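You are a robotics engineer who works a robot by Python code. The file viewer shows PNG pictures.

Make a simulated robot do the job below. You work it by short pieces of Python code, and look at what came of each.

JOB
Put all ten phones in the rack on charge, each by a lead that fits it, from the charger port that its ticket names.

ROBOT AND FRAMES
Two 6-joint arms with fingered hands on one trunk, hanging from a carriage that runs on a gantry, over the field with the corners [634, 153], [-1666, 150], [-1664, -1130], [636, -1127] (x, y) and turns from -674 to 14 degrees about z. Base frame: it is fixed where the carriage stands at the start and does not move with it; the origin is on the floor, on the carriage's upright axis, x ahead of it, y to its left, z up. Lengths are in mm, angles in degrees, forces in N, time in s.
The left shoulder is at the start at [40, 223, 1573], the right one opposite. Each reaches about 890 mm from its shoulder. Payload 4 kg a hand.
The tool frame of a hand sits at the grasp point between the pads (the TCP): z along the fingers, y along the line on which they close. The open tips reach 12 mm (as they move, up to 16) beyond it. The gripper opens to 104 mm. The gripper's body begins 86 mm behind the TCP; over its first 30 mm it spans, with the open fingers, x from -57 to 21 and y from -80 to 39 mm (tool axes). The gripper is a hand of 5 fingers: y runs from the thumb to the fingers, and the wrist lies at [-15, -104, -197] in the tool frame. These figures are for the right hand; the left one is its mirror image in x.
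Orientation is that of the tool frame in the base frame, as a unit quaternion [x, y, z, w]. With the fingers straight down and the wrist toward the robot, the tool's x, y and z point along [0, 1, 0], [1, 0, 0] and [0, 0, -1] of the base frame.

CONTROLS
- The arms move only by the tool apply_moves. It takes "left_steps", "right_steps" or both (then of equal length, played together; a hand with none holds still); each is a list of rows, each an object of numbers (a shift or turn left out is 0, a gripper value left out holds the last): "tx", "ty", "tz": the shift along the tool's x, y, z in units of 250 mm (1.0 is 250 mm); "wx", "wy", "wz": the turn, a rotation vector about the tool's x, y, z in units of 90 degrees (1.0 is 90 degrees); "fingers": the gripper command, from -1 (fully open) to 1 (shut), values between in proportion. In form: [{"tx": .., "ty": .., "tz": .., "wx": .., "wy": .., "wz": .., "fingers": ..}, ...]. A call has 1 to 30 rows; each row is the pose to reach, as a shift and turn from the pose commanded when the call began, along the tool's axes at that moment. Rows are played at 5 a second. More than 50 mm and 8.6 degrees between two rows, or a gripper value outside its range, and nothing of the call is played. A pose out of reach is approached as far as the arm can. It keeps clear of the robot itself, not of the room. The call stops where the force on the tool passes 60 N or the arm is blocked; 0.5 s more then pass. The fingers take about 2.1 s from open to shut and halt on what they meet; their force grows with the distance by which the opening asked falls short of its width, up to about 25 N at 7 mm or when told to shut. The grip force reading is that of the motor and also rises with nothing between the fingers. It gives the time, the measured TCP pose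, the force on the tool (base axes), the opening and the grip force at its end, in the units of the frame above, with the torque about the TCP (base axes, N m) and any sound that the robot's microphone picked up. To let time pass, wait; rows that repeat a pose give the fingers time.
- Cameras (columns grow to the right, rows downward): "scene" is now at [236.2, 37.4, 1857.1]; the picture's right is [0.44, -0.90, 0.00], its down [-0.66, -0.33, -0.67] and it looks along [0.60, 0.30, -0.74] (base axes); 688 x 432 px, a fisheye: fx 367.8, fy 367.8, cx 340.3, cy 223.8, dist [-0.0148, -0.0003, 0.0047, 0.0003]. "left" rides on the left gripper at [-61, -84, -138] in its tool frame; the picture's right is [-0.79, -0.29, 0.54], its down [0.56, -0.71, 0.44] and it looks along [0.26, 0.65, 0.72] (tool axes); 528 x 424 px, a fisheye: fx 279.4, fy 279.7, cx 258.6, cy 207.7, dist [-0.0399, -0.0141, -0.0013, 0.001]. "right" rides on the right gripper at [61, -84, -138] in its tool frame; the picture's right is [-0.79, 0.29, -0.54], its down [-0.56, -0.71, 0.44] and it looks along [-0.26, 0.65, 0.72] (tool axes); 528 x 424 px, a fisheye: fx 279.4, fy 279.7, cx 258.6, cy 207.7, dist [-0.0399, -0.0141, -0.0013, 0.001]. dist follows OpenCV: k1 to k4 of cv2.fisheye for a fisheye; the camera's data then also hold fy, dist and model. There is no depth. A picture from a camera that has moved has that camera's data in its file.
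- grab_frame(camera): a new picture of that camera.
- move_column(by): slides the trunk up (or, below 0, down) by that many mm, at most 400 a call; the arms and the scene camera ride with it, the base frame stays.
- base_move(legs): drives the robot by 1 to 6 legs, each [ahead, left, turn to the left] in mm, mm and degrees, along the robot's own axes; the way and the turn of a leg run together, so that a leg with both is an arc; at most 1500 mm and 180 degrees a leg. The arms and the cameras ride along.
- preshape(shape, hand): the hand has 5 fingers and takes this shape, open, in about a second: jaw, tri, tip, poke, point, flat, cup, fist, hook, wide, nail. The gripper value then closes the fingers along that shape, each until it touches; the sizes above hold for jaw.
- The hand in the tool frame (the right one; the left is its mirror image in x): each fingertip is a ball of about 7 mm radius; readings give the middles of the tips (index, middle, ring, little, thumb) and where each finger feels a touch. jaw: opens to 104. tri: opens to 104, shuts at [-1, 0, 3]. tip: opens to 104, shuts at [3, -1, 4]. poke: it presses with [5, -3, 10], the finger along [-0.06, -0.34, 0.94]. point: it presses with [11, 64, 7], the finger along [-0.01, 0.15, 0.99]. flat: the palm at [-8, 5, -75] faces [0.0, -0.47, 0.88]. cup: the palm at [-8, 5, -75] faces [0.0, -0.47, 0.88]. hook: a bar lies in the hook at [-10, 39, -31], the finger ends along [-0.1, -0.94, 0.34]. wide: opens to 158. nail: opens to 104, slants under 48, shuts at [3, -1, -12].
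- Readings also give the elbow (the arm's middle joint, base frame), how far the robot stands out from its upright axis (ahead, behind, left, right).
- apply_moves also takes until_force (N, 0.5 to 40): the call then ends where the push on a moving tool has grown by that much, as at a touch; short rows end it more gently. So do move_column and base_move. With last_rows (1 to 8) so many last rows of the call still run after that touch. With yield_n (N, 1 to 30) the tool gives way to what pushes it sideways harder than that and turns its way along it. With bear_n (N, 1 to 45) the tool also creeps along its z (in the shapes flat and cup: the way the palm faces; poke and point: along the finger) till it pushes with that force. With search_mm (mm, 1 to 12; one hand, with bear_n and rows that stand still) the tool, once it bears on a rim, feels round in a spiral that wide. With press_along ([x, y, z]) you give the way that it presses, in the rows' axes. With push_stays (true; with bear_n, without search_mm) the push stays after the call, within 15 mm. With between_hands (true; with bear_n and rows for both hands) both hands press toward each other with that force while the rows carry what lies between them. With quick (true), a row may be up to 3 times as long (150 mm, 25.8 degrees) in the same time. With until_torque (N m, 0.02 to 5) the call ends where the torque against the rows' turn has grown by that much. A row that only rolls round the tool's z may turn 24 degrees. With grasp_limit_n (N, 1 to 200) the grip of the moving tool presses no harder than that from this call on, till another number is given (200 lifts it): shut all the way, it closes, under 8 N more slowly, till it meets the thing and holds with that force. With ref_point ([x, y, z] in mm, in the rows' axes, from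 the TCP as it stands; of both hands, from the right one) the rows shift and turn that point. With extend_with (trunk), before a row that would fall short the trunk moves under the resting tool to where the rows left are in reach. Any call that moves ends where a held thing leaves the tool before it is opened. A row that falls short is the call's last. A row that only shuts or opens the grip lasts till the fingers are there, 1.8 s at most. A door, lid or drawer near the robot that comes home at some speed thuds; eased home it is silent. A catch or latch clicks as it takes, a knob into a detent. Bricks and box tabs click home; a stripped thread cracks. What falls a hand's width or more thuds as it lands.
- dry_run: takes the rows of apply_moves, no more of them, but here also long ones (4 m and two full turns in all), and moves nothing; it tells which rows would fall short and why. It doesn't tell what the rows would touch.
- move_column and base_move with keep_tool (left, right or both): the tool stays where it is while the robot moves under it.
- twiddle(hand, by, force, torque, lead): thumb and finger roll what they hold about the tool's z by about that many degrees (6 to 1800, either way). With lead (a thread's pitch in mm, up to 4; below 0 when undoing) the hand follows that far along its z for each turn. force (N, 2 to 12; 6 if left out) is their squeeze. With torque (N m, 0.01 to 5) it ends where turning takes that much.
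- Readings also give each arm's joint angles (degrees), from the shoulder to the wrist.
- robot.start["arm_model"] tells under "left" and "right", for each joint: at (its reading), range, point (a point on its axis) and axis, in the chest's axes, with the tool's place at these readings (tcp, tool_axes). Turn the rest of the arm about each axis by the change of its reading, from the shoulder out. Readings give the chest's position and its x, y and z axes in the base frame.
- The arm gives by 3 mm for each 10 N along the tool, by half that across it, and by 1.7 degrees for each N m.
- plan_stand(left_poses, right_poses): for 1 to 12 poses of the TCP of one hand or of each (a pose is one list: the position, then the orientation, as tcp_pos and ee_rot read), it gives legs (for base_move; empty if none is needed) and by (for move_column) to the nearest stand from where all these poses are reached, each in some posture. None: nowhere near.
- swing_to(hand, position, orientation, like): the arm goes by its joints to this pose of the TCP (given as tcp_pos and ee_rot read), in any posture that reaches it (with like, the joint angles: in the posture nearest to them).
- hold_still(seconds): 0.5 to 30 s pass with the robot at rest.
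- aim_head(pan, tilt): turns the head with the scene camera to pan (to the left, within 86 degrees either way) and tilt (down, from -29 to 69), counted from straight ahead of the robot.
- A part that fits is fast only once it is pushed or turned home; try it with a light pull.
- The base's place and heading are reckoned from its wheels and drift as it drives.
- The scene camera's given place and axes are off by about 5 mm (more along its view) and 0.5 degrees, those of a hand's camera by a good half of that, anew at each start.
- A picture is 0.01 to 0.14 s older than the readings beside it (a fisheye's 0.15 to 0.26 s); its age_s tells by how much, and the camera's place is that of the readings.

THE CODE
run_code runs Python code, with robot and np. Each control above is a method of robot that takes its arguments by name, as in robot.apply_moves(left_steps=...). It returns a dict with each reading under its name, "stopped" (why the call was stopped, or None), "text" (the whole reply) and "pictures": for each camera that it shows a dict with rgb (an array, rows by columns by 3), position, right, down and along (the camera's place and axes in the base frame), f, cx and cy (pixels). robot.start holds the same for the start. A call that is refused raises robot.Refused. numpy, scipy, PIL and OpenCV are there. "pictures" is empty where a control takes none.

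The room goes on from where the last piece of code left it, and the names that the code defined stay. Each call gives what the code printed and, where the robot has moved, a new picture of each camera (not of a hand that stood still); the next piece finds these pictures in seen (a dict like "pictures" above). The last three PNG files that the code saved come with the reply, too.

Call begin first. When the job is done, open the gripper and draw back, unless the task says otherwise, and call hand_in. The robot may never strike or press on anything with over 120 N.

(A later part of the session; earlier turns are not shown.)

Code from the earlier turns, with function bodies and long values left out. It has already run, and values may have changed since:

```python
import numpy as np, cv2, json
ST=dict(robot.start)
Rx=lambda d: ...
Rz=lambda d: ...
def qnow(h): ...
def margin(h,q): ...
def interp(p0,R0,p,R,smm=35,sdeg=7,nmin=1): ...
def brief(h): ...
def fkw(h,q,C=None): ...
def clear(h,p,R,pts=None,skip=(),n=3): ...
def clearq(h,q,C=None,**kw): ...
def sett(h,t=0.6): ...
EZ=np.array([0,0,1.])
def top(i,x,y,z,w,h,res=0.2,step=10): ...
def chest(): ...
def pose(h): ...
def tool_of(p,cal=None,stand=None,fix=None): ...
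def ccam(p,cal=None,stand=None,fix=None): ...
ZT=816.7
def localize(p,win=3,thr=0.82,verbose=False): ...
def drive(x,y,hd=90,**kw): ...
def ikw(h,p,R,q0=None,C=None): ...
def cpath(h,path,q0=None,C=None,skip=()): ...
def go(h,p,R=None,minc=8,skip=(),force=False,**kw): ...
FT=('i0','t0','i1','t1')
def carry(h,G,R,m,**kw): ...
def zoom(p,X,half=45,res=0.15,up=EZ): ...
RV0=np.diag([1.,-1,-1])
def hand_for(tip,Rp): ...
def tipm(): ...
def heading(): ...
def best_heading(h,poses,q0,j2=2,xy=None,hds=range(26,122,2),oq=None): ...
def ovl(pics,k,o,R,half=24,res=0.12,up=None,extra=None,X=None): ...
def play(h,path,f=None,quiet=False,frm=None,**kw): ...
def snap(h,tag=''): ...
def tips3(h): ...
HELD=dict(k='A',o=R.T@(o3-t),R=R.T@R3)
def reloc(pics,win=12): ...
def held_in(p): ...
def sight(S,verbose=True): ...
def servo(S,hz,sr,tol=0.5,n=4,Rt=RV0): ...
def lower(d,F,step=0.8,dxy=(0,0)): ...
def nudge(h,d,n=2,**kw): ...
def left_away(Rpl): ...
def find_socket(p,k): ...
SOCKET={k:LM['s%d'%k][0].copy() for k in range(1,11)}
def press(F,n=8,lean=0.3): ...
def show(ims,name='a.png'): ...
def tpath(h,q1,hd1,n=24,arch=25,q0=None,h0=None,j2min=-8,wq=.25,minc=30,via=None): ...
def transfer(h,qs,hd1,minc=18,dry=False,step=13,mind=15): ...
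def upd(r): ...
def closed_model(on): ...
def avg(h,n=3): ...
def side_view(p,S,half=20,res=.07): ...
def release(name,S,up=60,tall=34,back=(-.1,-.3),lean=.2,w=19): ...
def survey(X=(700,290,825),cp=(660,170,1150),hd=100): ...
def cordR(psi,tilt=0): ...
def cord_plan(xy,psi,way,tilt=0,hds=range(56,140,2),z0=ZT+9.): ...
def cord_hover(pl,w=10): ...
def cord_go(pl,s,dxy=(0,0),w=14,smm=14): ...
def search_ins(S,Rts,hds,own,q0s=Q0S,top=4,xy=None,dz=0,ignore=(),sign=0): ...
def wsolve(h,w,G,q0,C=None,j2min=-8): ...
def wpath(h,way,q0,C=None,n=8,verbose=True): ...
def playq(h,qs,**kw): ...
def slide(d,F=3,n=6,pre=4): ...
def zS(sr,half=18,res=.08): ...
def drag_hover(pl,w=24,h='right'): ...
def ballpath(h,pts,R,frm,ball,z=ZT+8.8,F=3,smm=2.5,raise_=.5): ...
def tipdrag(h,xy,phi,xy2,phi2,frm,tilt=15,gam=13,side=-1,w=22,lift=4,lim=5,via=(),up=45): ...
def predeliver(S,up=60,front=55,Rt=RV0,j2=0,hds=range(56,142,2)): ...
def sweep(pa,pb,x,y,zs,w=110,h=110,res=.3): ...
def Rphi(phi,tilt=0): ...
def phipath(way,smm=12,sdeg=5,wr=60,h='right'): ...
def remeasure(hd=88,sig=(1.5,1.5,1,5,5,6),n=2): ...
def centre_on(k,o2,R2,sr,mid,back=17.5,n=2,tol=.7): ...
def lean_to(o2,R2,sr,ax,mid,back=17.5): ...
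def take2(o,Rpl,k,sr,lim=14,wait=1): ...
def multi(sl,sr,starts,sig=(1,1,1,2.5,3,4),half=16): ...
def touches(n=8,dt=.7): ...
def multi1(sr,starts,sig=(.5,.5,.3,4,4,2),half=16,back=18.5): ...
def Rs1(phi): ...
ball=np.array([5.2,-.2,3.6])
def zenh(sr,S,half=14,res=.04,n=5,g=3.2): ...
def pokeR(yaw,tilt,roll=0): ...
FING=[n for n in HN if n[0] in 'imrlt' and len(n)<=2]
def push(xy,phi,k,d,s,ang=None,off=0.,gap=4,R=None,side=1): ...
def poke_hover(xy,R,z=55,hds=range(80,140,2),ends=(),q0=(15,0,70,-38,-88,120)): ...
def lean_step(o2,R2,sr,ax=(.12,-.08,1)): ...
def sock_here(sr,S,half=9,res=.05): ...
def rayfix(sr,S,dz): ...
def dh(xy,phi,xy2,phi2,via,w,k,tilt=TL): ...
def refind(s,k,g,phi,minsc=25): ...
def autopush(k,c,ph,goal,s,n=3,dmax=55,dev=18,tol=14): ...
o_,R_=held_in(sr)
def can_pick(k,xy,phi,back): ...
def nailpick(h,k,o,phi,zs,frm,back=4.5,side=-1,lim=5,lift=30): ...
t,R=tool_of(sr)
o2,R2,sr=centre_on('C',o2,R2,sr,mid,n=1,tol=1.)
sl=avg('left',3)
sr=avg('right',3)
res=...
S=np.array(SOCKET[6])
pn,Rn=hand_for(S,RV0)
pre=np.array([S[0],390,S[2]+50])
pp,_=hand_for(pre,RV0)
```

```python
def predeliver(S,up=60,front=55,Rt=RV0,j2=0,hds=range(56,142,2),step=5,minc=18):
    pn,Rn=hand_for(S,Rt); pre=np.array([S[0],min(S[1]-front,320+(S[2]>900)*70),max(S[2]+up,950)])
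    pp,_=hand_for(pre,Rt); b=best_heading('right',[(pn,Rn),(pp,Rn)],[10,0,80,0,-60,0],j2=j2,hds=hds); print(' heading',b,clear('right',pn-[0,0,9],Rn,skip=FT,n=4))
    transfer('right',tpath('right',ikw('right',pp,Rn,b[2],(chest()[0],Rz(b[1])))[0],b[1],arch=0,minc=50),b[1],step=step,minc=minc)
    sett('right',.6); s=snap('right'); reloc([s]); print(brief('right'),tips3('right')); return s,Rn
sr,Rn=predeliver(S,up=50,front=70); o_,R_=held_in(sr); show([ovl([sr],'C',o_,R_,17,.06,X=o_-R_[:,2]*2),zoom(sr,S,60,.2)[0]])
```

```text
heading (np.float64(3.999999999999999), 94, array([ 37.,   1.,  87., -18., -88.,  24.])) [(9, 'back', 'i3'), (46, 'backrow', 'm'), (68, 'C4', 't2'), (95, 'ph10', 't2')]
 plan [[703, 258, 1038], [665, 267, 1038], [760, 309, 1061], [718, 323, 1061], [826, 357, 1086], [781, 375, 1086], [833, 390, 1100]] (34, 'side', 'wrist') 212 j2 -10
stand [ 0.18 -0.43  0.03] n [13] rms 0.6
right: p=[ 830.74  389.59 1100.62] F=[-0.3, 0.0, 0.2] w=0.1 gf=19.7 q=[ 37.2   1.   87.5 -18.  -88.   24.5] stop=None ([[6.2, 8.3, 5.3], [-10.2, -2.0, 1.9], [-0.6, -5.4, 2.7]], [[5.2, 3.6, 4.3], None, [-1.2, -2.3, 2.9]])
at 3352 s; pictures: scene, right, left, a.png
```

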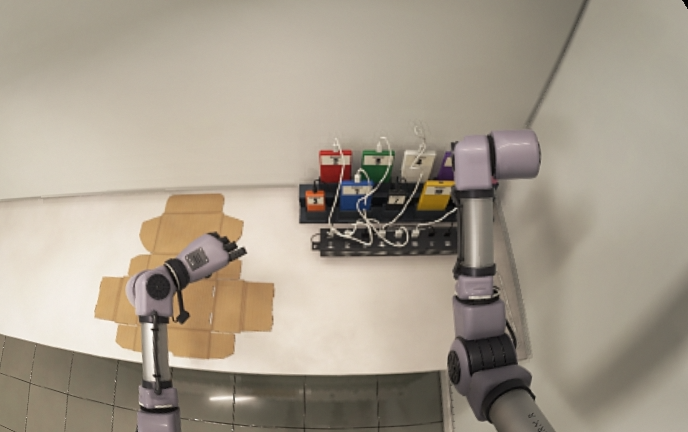

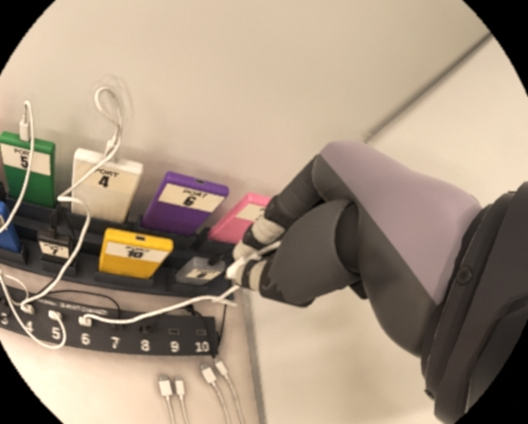

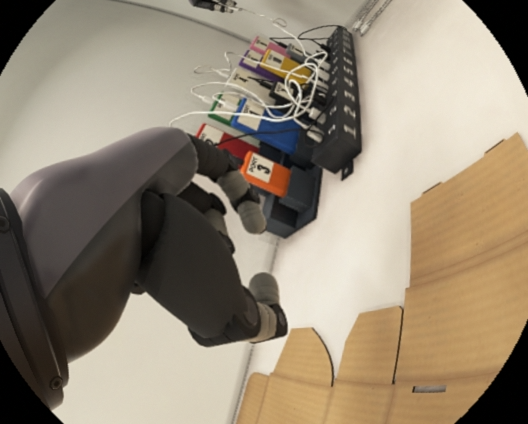

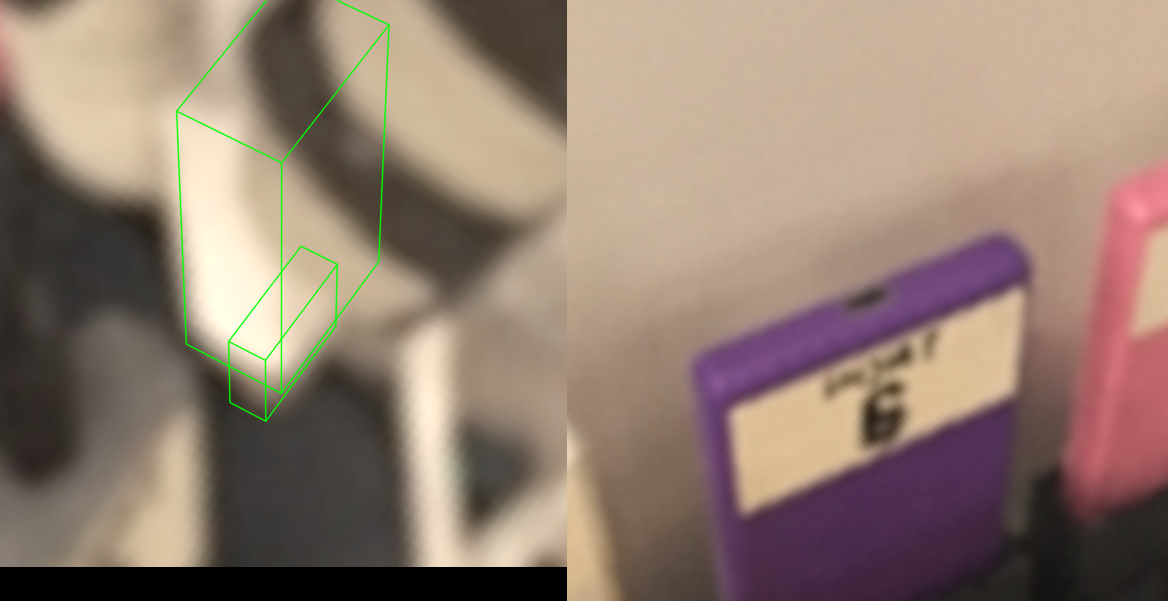

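```python
carry('right',S+[0,-25,40],Rn,tipm(),minc=5); sr,e=sight(S); touches(3,.5); sr=avg('right',4); localize(sr,3); d,im=sock_here(sr,S); find_socket(sr,6)
res=multi1(sr,[(np.zeros(3),0,0,0),(np.zeros(3),2,0,0),(np.zeros(3),2,-3,2)],sig=(.6,.6,.3,4,4,2),half=17)
```

```text
tip-socket [ -0.13 -24.99  39.48] tilt [ 0.18 -0.13 -0.19]
 contacts [[4.5, 4.1, 4.8], [nan, nan, nan], [-1.4, -2.0, 3.1]] tips [[6.2, 8.3, 5.3], [-10.2, -2.0, 1.9], [-0.6, -5.4, 2.7]] gf 19.0
 slot offset [-0.05  0.06  0.  ]
 socket (array([-0.21,  0.03,  0.  ]), 0.96) ticket (array([-0.12,  0.  ,  0.39]), 0.94)
34.8 [ 0.61 -0.62 22.01] [-0.01 -0.01  1.  ] [-0.9   0.44 -0.01] pivot [ 0.83 -0.45  3.51]
35.8 [ 0.62 -0.69 22.02] [-0.01 -0.01  1.  ] [-0.9   0.44 -0.01] pivot [ 0.81 -0.52  3.52]
34.6 [ 0.69 -0.71 22.01] [-0.   -0.01  1.  ] [-0.91  0.41  0.  ] pivot [ 0.78 -0.48  3.51]
at 3355 s; pictures: scene, right, a.png
```

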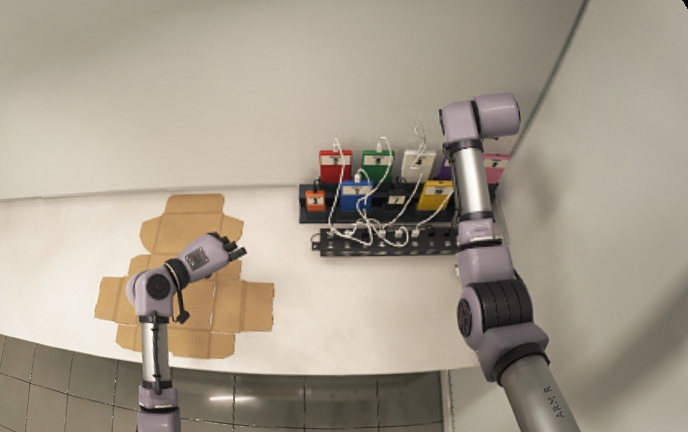

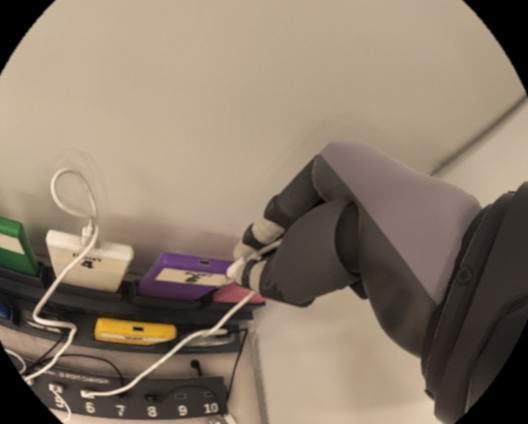

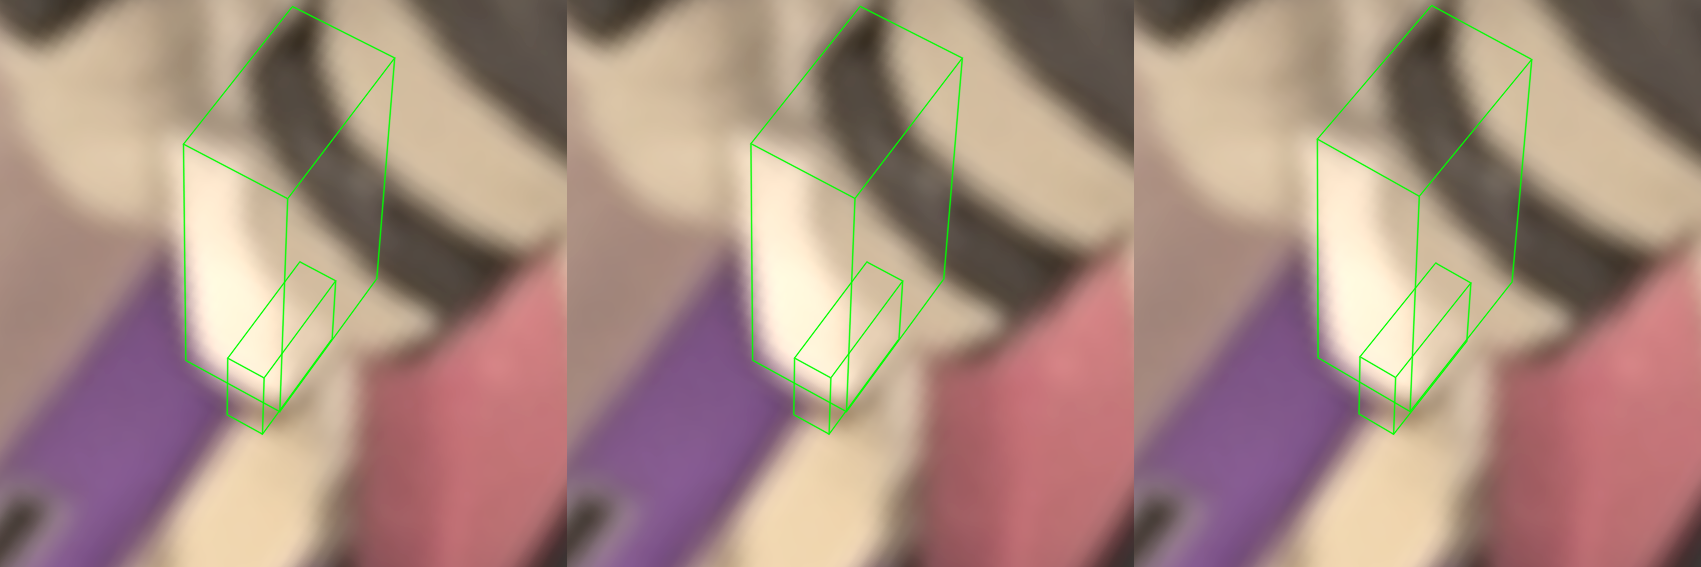

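```python
def adj(dtop,dbot,sr):
    "moves the rear and the front of the held plug's body along its thickness axis, by what shows as dtop, dbot mm to the right in the zoom"
    o_,R_=held_in(sr); d=o_-ccam(sr)['position']; d/=np.linalg.norm(d); ex=np.cross(d,EZ); ex/=np.linalg.norm(ex); k=ex@R_[:,1]; a,b=dtop/k,dbot/k
    HELD['o']=HELD['o']+HELD['R'][:,1]*b; HELD['R']=HELD['R']@Rx(-np.degrees(np.arctan((b-a)/22.5))); print(' HELD',HELD['o'],HELD['R'][:,2],HELD['R'][:,0])
o_,R_=held_in(sr); im0=ovl([sr],'C',o_,R_,17,.06,X=o_-R_[:,2]*4); X=o_-R_[:,2]*4
adj(-.55,.2,sr); o_,R_=held_in(sr); show([im0,ovl([sr],'C',o_,R_,17,.06,X=X)])
pn,Rn=hand_for(S,RV0); print(clear('right',pn-[0,0,7],Rn,n=3))
```

```text
HELD [ 0.78 -1.8  21.98] [-0.02 -0.09  1.  ] [-0.9   0.44  0.02]
[(11, 'backrow', 't0'), (12, 'back', 'i2'), (68, 'ph10', 't0')]
at 3355 s; pictures: a.png
```

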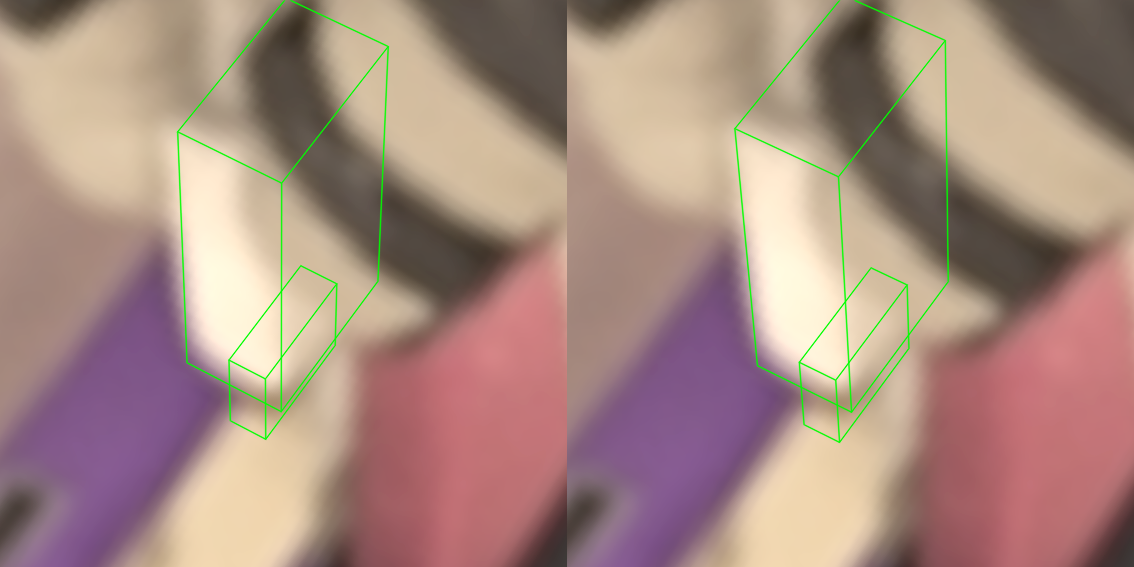

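```python
S=S+np.array([-.13,.05,0]); pn,Rn=hand_for(S,RV0); carry('right',S+[0,-3,18],Rn,tipm(),minc=3); sr,e=sight(S); print(brief('right'),tips3('right')); d,im=sock_here(sr,S)
sr=servo(S,3,sr,tol=.45); im1=zS(sr,14,.06); lower(8,2.5); sr,e=sight(S); o_,R_=held_in(sr); print(brief('right'),tips3('right')); show([im1,ovl([sr],'C',o_,R_,14,.06,X=S+[0,0,4]),zS(sr,14,.06)])
```

```text
tip-socket [-2.08 -3.28 18.36] tilt [-0.07  0.02 -0.1 ]
right: p=[ 831.01  503.99 1068.33] F=[-0.3, 0.7, -0.6] w=0.1 gf=18.6 q=[ 54.3   1.6  46.9 -19.7 -63.7  32.2] stop=None ([[6.2, 8.3, 5.3], [-10.2, -2.0, 1.9], [-0.6, -5.4, 2.7]], [[5.1, 4.0, 4.8], None, [-0.8, -1.8, 2.1]])
 slot offset [ 0.19 -0.01  0.  ]
 tip-socket [0.44 0.21 3.15] tilt [-0.2  -0.04 -0.11]
 tip-socket [ 0.11 -0.76  2.05] tilt [-0.1  -0.12  0.42]
 tip-socket [0.14 0.71 4.01] tilt [ 0.29 -0.12 -0.1 ]
 tip-socket [-0.39  0.1   2.47] tilt [-0.2   0.47 -0.11]
 lower [-0.1  -2.11 -2.99] F [-1.0, 0.0, 0.4] ['stopped in row 8 (right hand): the force on the tool changed by as much as was asked; the '] {}
 tip-socket [-0.27 -0.63 -0.29] tilt [-0.12  0.45 -0.1 ]
right: p=[ 833.81  506.18 1049.32] F=[0.6, 1.0, 0.6] w=0.1 gf=19.3 q=[ 54.4   1.9  43.4 -19.5 -60.3  33.4] stop=None ([[6.2, 8.3, 5.3], [-10.2, -2.0, 1.9], [-0.6, -5.4, 2.7]], [[4.5, 3.9, 5.2], None, [-1.3, -1.8, 2.6]])
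at 3363 s; pictures: scene, right, a.png
```

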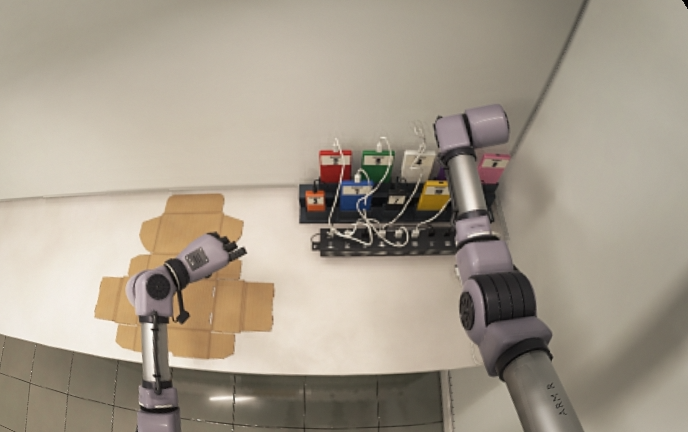

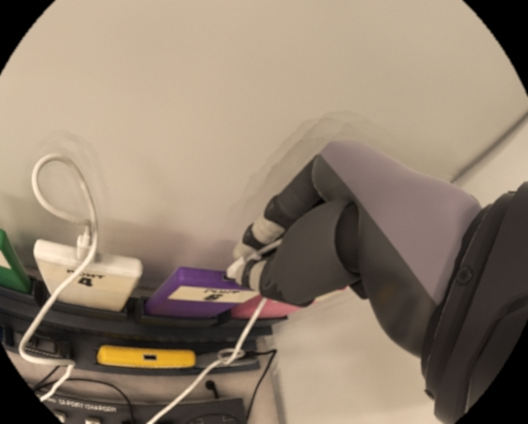

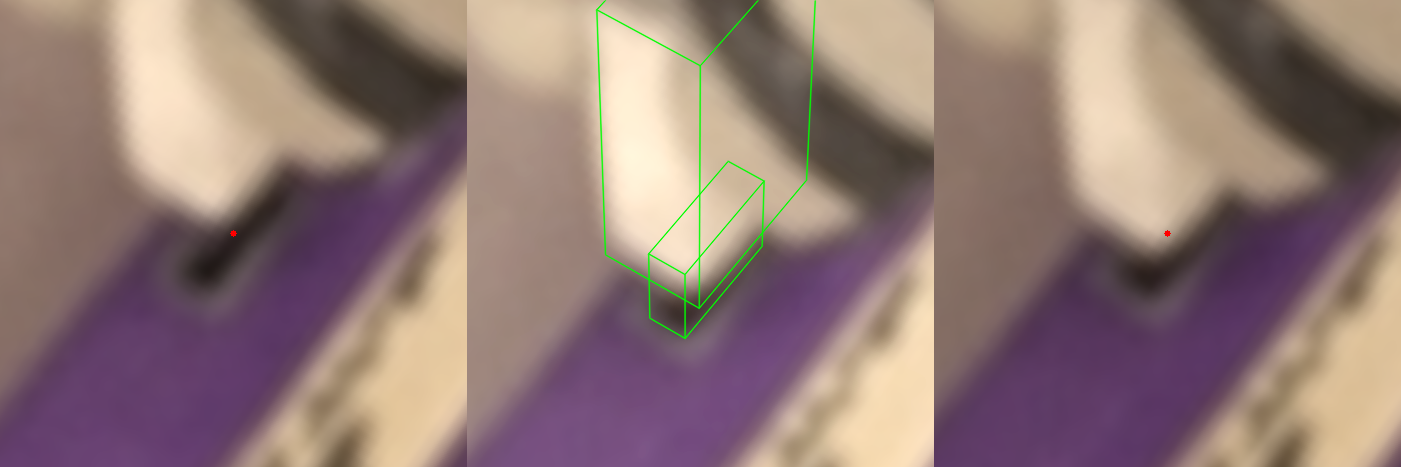

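```python
nudge('right',[0,.6,0],n=1); sr,e=sight(S); press(6,n=4,lean=.2); sr,e=sight(S); print(brief('right'),tips3('right')); im0=zS(sr,10,.05)
if e[2]<-.7:
    press(16.5,n=6,lean=.2); sr,e=sight(S); print(brief('right'),tips3('right'))
o_,R_=held_in(sr); show([im0,zS(sr,10,.05),ovl([sr],'C',o_,R_,17,.085,X=S+[0,0,10])])
```

```text
tip-socket [-0.29 -0.6  -0.26] tilt [-0.11  0.45 -0.09]
 press 6 [-1.5   1.8  -0.01] F [-0.5, -0.4, 5.5] []
 tip-socket [-0.23  0.35 -0.74] tilt [ 0.06  0.33 -0.06]
right: p=[ 832.31  508.08 1049.41] F=[-0.1, 0.0, 5.0] w=0.1 gf=19.5 q=[ 54.3   1.9  43.3 -19.6 -59.9  33.5] stop=None ([[6.2, 8.3, 5.3], [-10.2, -2.0, 1.9], [-0.6, -5.4, 2.7]], [[5.4, 4.6, 4.8], None, [-0.7, -1.3, 3.4]])
 !! heard snap at 3366.9
 press 16.5 [ 1.51 -0.02 -6.8 ] F [-0.3, -0.5, 14.2] ['heard: snap']
 tip-socket [ 0.19  0.01 -7.45] tilt [ 0.54  0.48 -0.08]
right: p=[ 833.82  508.06 1042.61] F=[-1.1, 0.2, 13.4] w=0.1 gf=19.2 q=[ 53.2   2.   43.7 -19.8 -58.9  34. ] stop=None ([[6.2, 8.3, 5.3], [-10.2, -2.0, 1.9], [-0.6, -5.4, 2.7]], [[5.5, 3.8, 4.5], None, [-0.8, -1.7, 2.6]])
at 3367 s; pictures: scene, right, a.png
```

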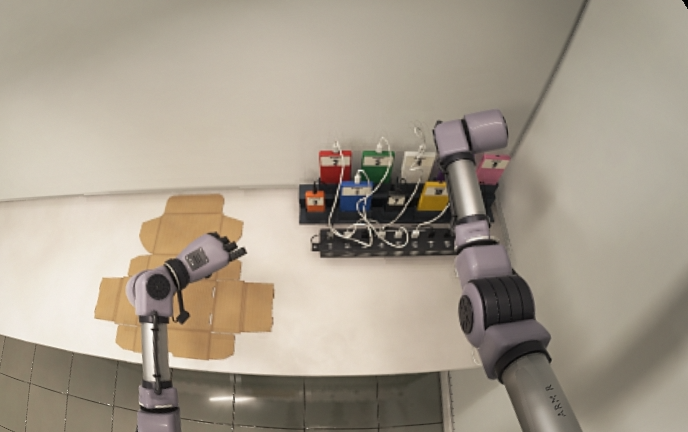

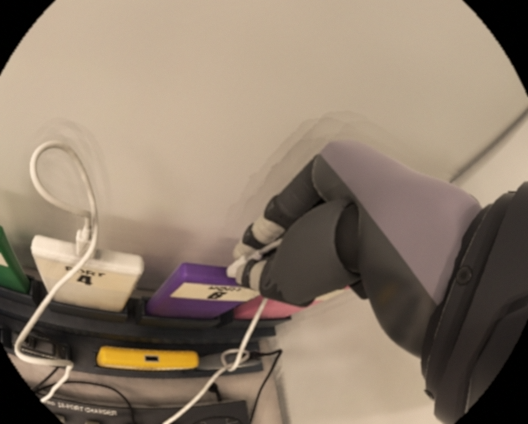

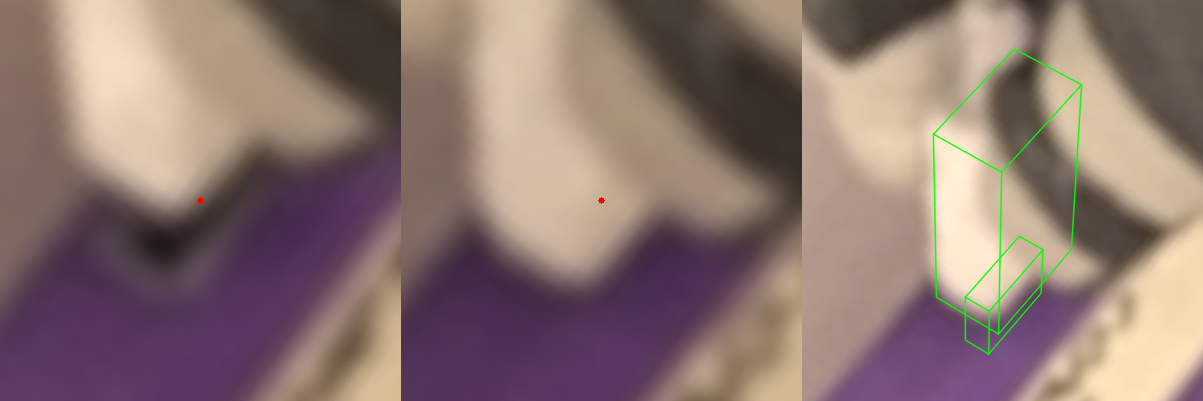

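```python
press(19,n=4,lean=.2); s=release('C6',S,up=45,tall=44,w=14); show([zoom(s,S+[0,0,40],70,.2)[0]])
```

```text
press 19 [ 0.3   0.99 -1.91] F [-1.2, -0.6, 18.8] []
 unloaded [ 0.  -0.2  3. ] 3
 open [0.5, -0.2, -1.1] ([[7.6, 13.4, 3.5], [-10.4, 13.8, 4.3], [0.6, -16.0, 3.3]], None)
right: p=[ 831.51  501.7  1085.05] F=[-0.7, -0.2, -1.8] w=15.2 gf=0.1 q=[ 54.2   1.8  50.5 -18.5 -66.9  31. ] stop=None None
at 3377 s; pictures: scene, right, a.png
```

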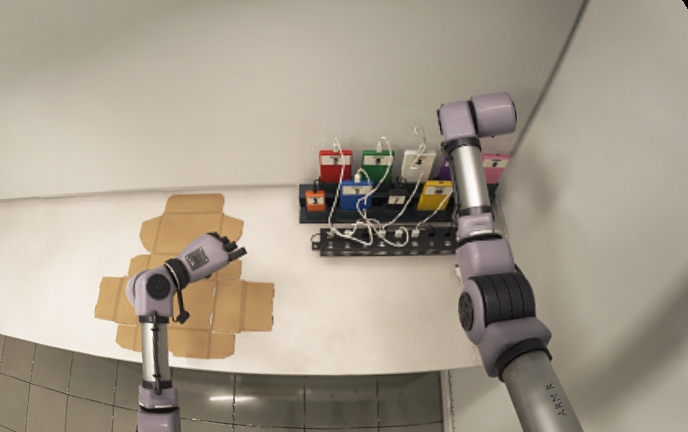

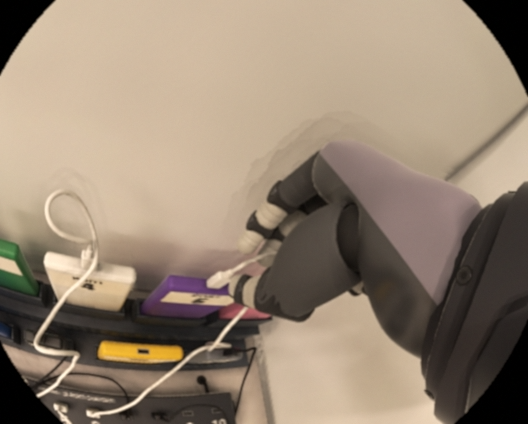

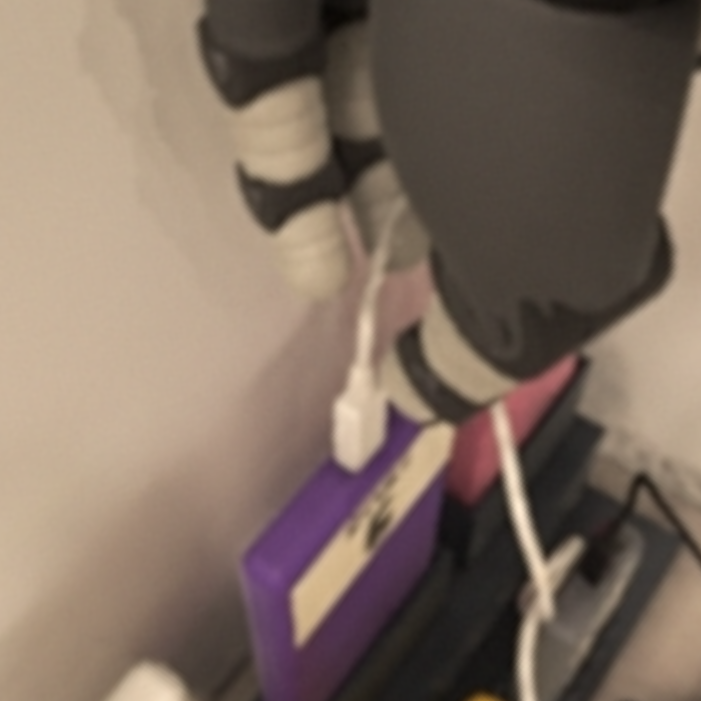

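```python
p,R0=pose('right'); play('right',[(p+[0,-2,20],R0),(p+[0,-6,40],R0),(p+[0,-10,55],R0)],until_force=4); p,R0=pose('right'); r=play('right',interp(p,R0,p+[-10,-90,5],R0,smm=15),until_force=4)
sett('right',.6); s0=snap('right'); closed_model(False); reloc([s0]); print(brief('right'))
assert not r['stopped']
p,R0=pose('right'); go('right',p+[-20,-100,0],R0); sett('right',.5); s=snap('right'); reloc([s]); show([zoom(s0,S+[0,0,10],45,.15)[0],top(s,860,300,ZT+5,260,200,.35,20)])
```

```text
stand [ 0.35 -0.88  0.08] n [10] rms 0.59
right: p=[ 821.05  401.07 1146.53] F=[0.5, 0.5, -0.8] w=15.0 gf=0.1 q=[ 42.   -0.1  87.6 -18.8 -90.8  23.7] stop=None
stand [ 0.36 -1.96  0.08] n [15] rms 0.59
at 3386 s; pictures: scene, right, a.png
```

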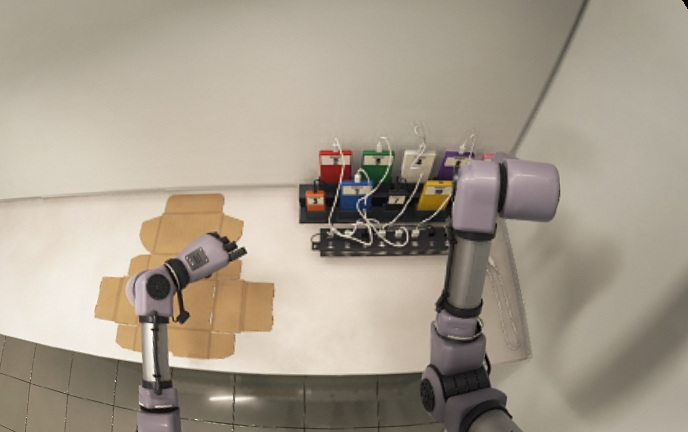

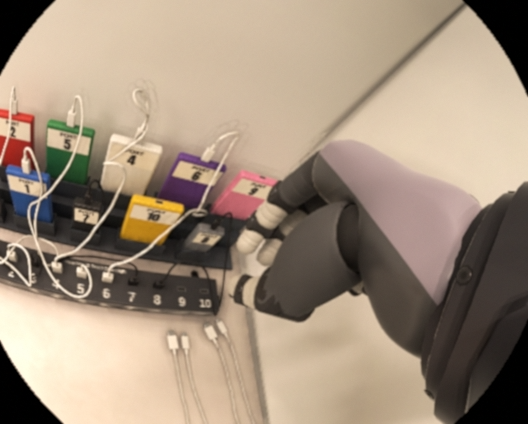

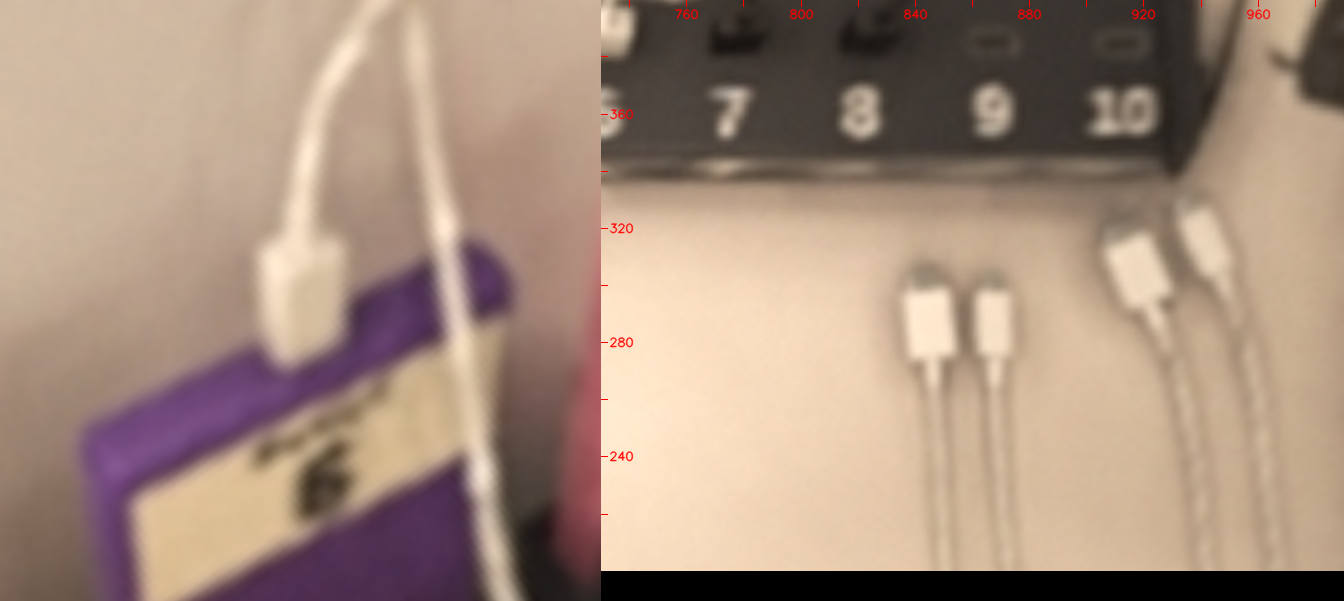

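```python
print(brief('right'),clearq('right',qnow('right')))
p,R0=pose('right'); go('right',p+[-60,-50,-40],R0); R=pokeR(0,15); 
for xy,ends in(((880,70),[(865,75),(720,90)]),):
    ps=[(np.r_[xy,ZT+70]-R@ball,R)]+[(np.r_[e,ZT+8]-R@ball,R) for e in ends]
    for Rr in(pokeR(0,15),pokeR(30,5),pokeR(45,0),pokeR(60,0)):
        ps=[(np.r_[xy,ZT+70]-Rr@ball,Rr)]+[(np.r_[e,ZT+8]-Rr@ball,Rr) for e in ends]
        b=best_heading('right',ps,(0,0,100,-30,-88,100),j2=2,hds=range(80,140,4)); print(b)
        if b: print(cpath('right',ps,b[2],(chest()[0],Rz(b[1])),skip=FING))
```

```text
right: p=[ 800.89  301.38 1146.79] F=[-0.2, 0.1, -0.5] w=15.0 gf=0.0 q=[  30.6   -6.   110.8  -25.2 -101.2   17.9] stop=None [(132, 'side', 'l'), (194, 'C6', 'i1'), (200, 'back', 'i2')]
Traceback (most recent call last):
  File "code453", line 2, in <module>
    p,R0=pose('right'); go('right',p+[-60,-50,-40],R0); R=pokeR(0,15);
                        ~~^^^^^^^^^^^^^^^^^^^^^^^^^^^^
  File "code33", line 24, in go
    if not force and (ck['E']>2 or ck['j2']<-12.5 or ck['cl'][0]<minc): raise Exception(f'go refused {ck}')
                                                                        ^^^^^^^^^^^^^^^^^^^^^^^^^^^^^^^^^^^
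Exception: go refused {'E': np.float64(0.0), 'j2': -23, 'mg': 0, 'cl': (144, 'side', 'l'), 'q': array([ 20., -23., 116., -40., -92.,  13.])}
at 3386 s; pictures: none, as the robot has not moved
```

```python
drive(541,-345,heading())
for xy,ends in(((880,70),[(865,75),(720,90)]),):
    for yaw,tl in((0,15),(30,5),(45,0),(60,0),(90,0)):
        Rr=pokeR(yaw,tl); ps=[(np.r_[xy,ZT+70]-Rr@ball,Rr)]+[(np.r_[e,ZT+8]-Rr@ball,Rr) for e in ends]
        b=best_heading('right',ps,(0,0,100,-30,-88,100-yaw),j2=2,hds=range(70,140,4)); print(yaw,b)
        if b: print(cpath('right',ps,b[2],(chest()[0],Rz(b[1])),skip=FING))
```

```text
drive None [ 542.23 -344.47 1381.9 ] 94.0
0 (np.float64(62.59778134495679), 118, array([-15.,  -6.,  98., -45., -89., 125.]))
{'E': np.float64(0.1), 'j2': -6, 'mg': 17, 'cl': (5, 'side', 'el'), 'q': array([-15.,  -6.,  98., -45., -89., 125.])}
30 (np.float64(61.03968479089208), 114, array([-17.,  -7., 100., -47., -77.,  92.]))
{'E': np.float64(0.1), 'j2': -7, 'mg': 16, 'cl': (-4, 'side', 'el'), 'q': array([-17.,  -7., 100., -47., -77.,  92.])}
45 (np.float64(69.72585713205768), 114, array([-18.,  -5., 103., -40., -73.,  75.]))
{'E': np.float64(0.3), 'j2': -5, 'mg': 18, 'cl': (-41, 'side', 'el'), 'q': array([-18.,  -5., 103., -40., -73.,  75.])}
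60 (np.float64(71.95394834042816), 110, array([-19.,  -5., 104., -36., -63.,  57.]))
{'E': np.float64(0.3), 'j2': -5, 'mg': 18, 'cl': (-47, 'side', 'el'), 'q': array([-19.,  -5., 104., -36., -63.,  57.])}
90 (np.float64(73.00563210219786), 102, array([-16.,  -5., 107., -12., -54.,  13.]))
{'E': np.float64(0.0), 'j2': -5, 'mg': 18, 'cl': (-52, 'side', 'el'), 'q': array([-16.,  -5., 107., -12., -54.,  13.])}
at 3388 s; pictures: scene, right, left
```

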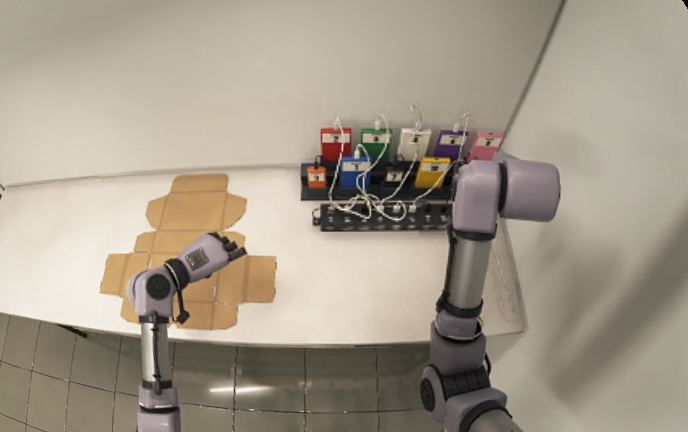

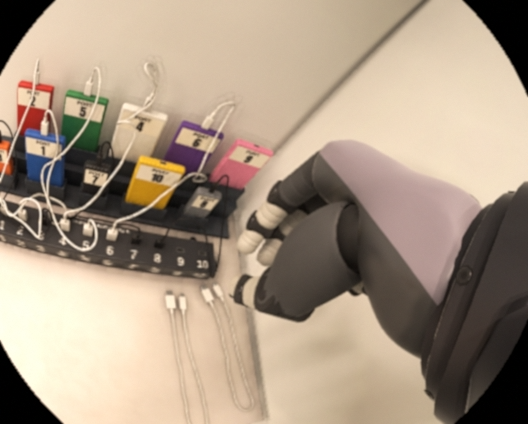

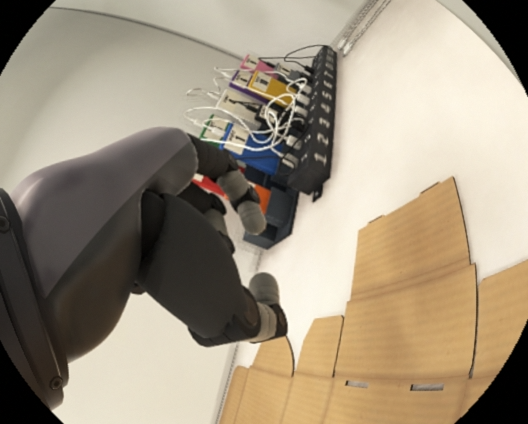

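```python
s=avg('right',3); reloc([s]); show([top(s,880,190,ZT+2,260,330,.4,20)])
def plan_base(ps,q0,xs=(420,460,500,540),ys=(-320,-380,-440),hds=range(80,136,4),skip=FING,minc=25):
    out=[]; c0=chest()[0]
    for x in xs:
        for y in ys:
            for hd in hds:
                C=(np.array([x,y,c0[2]]),Rz(hd)); q=np.array(q0,float); ok=True; sc=0
                for p,R_ in ps:
                    q,e=ikw('right',p,R_,q,C)
                    if e>1 or q[1]<-6 or margin('right',q)<12 or q[2]<35: ok=False; break
                    cl=[c for c in clear('right',p,R_,fkw('right',q,C)[2],skip,n=5) if c[1]=='side'or c[2] in('el','wrist','cam')]
                    if cl and cl[0][0]<minc: ok=False; break
                    sc+=abs(q[1]-3)*.5
                if ok: out.append((round(sc+np.hypot(x-c0[0],y-c0[1])*.1,1),x,y,hd,np.round(q)))
    out.sort(key=lambda a:a[0]); return out[:3]
R=pokeR(0,15); print(plan_base([(np.array([880,70,ZT+70])-R@ball,R)]+[(np.r_[e,ZT+8]-R@ball,R) for e in((870,75),(720,90))],(0,0,100,-30,-88,120)))
```

```text
stand [ 0.82 -1.53  0.05] n [14] rms 0.64
[(np.float64(27.4), 500, -380, 108, array([ -6.,  -6.,  89., -45., -84., 117.])), (np.float64(28.9), 540, -440, 112, array([  3.,  -4.,  80., -43., -87., 121.])), (np.float64(30.0), 460, -440, 100, array([  8.,  -5.,  74., -45., -79., 113.]))]
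at 3388 s; pictures: a.png
```

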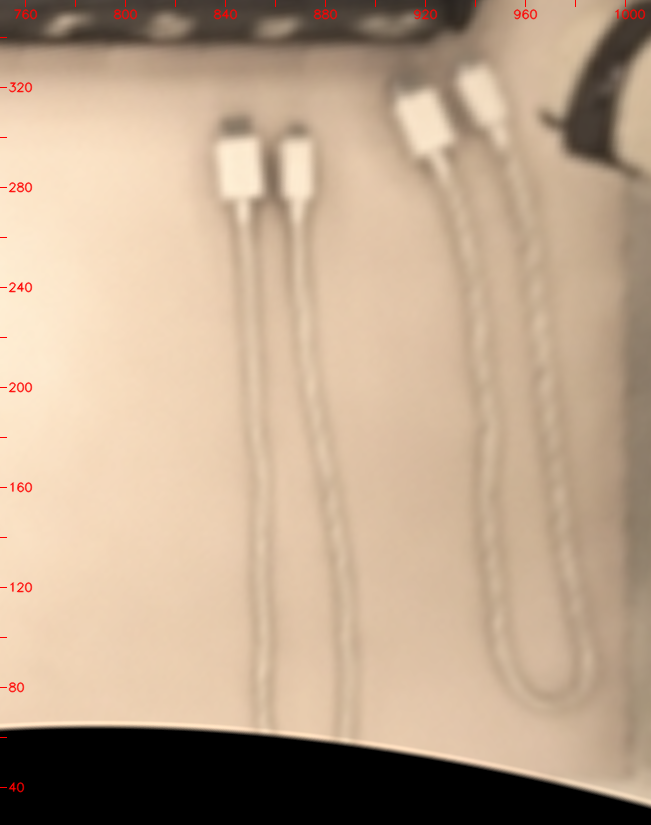

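```python
drive(500,-385,heading()); upd(robot.preshape(shape='poke',hand='right'))
C=(chest()[0],Rz(108)); q,e=ikw('right',np.array([885,70,ZT+65])-R@ball,R,[-6,5,89,-35,-84,117],C); print(q,e)
transfer('right',tpath('right',q,108,arch=10),108,step=8); sett('right',.6); s=snap('right'); reloc([s]); print(ST['right_fingertips'][0],clearq('right',qnow('right')))
show([top(s,870,90,ZT+2,160,130,.25,20)])
```

```text
drive None [ 498.83 -385.   1382.9 ] 94.0
[-19.61  24.48 107.55 -16.23 -91.24 121.05] 0.009760386964478044
 plan [[823, 140, 1092], [756, 176, 1092], [882, 74, 957], [823, 117, 957], [885, 64, 884]] (56, 'table', 't0') 367 j2 -6
RELOC FAILED
[4.3, -13.3, -2.4] [(59, 'table', 't0'), (62, 'side', 'i2'), (252, 'chg', 'i0')]
at 3402 s; pictures: scene, right, left, a.png
```

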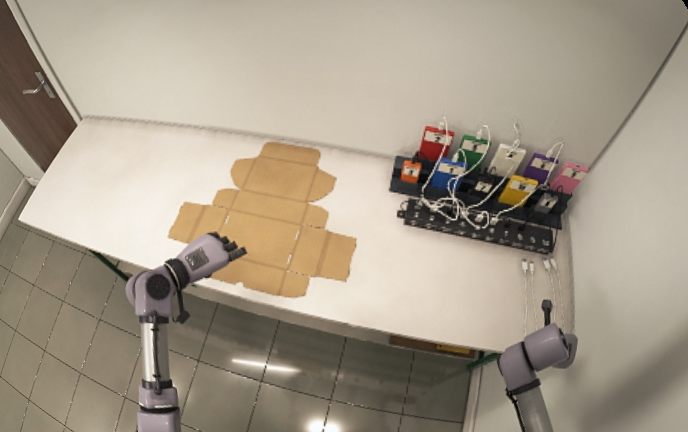

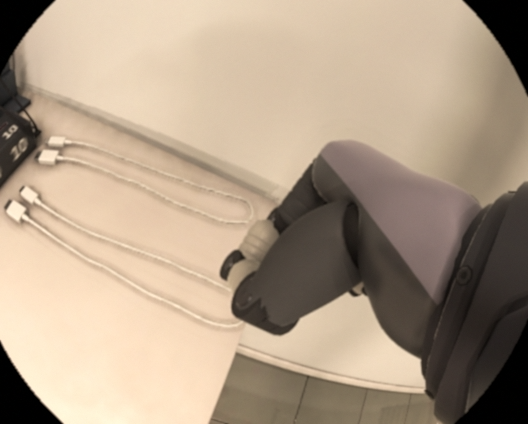

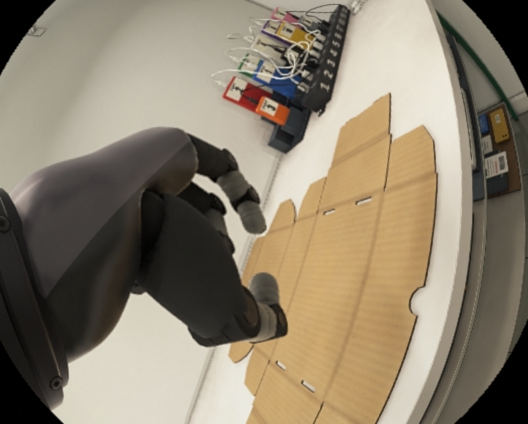

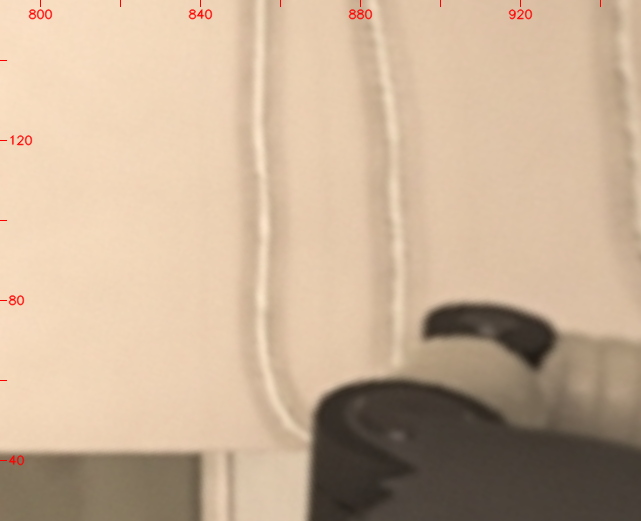

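```python
def unstick(xy,R):
    if ST['right_fingertips'][0][1]>-4: return
    P=np.r_[xy,ZT+7]-R@ball; go('right',P+[0,0,25],R); p,R0=pose('right'); play('right',interp(p,R0,p+[0,0,-34],R0,smm=2),until_force=2.5,quiet=True)
    p,R0=pose('right'); play('right',interp(p,R0,p-R0[:,1]*8,R0,smm=2),until_force=4,quiet=True); p,R0=pose('right'); play('right',[(p+[0,0,z],R0) for z in(6,16,35)]); sett('right',.6); print(' index',ST['right_fingertips'][0])
unstick((810,110),R); assert ST['right_fingertips'][0][1]>-5
go('right',np.array([872,85,ZT+40])-R@ball,R); sett('right',.5); s=snap('right')
s=ballpath('right',[(872,78),(850,78),(800,88),(735,105)],R,tool_of(s),ball,z=ZT+7.8,smm=5,raise_=.8)
p,R0=pose('right'); play('right',[(p+[z*.3,0,z],R0) for z in(5,16,32,60,90,120)]); sett('right',.5); s=avg('right',2); reloc([s,snap('left')]); show([top(s,800,190,ZT+2,300,330,.4,20)])
```

```text
index [5.3, 0.2, 3.0]
 down [0.07 0.56 0.66] [[0.9, 2.6, 9.7], None, None, None, None]
 ball [872.78  77.93 824.81]
right: p=[734.    98.49 829.86] F=[0.7, -0.2, -1.0] w=0.0 gf=0.1 q=[ -3.1  -2.3  87.7 -42.  -85.2 117.1] stop=None None
stand [-0.07 -0.43  0.01] n [7, 2] rms 0.54
at 3423 s; pictures: scene, right, a.png
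```

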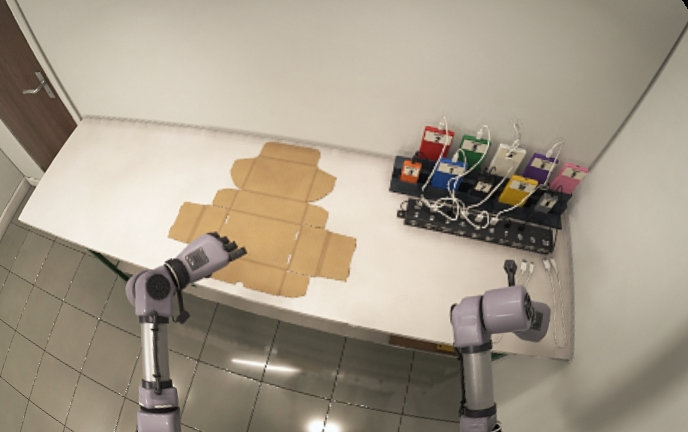

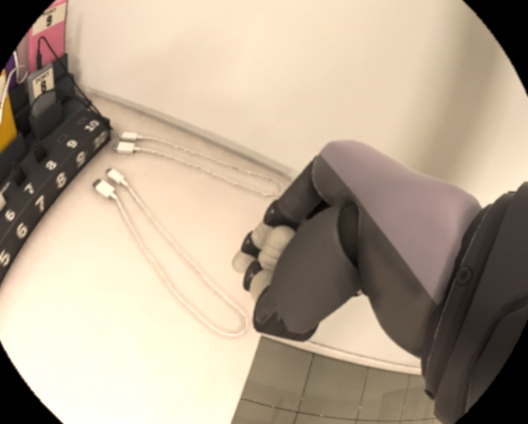

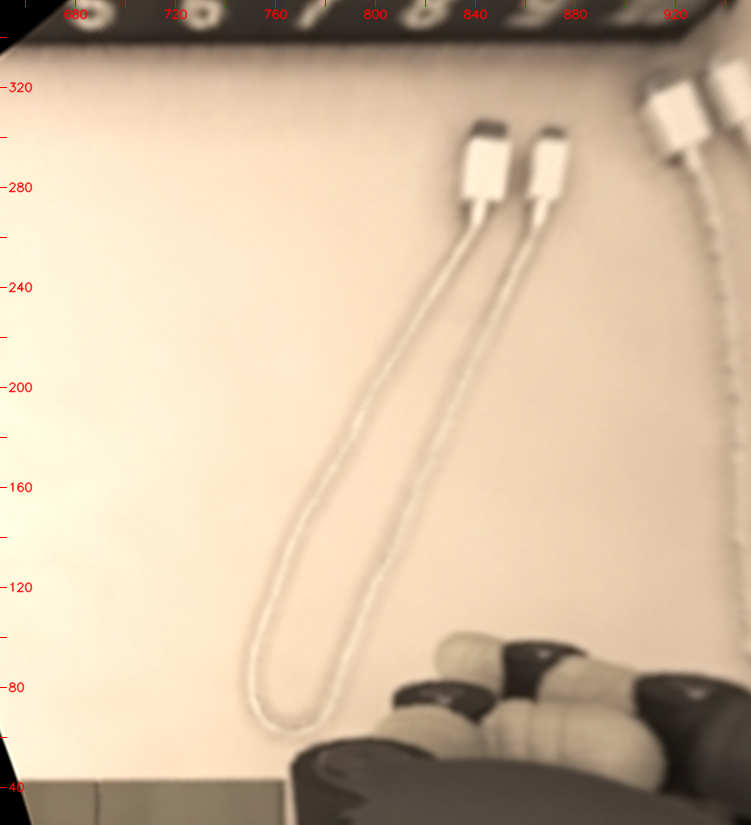

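```python
s=poke_hover((865,250),R,z=60,ends=[(850,258),(780,258)]); show([top(s,845,275,ZT+3,110,90,.15,10)])
```

```text
heading (np.float64(15.844000560643513), 94, array([ 36.,  -5.,  32., -47., -66., 121.]))
 plan [[746, 209, 930], [883, 131, 930], [865, 244, 879]] (51, 'table', 't0') 403 j2 3
stand [ 0.16 -0.15 -0.  ] n [7] rms 0.35
[4.6, -1.3, 3.1]
at 3431 s; pictures: scene, right, left, a.png
```

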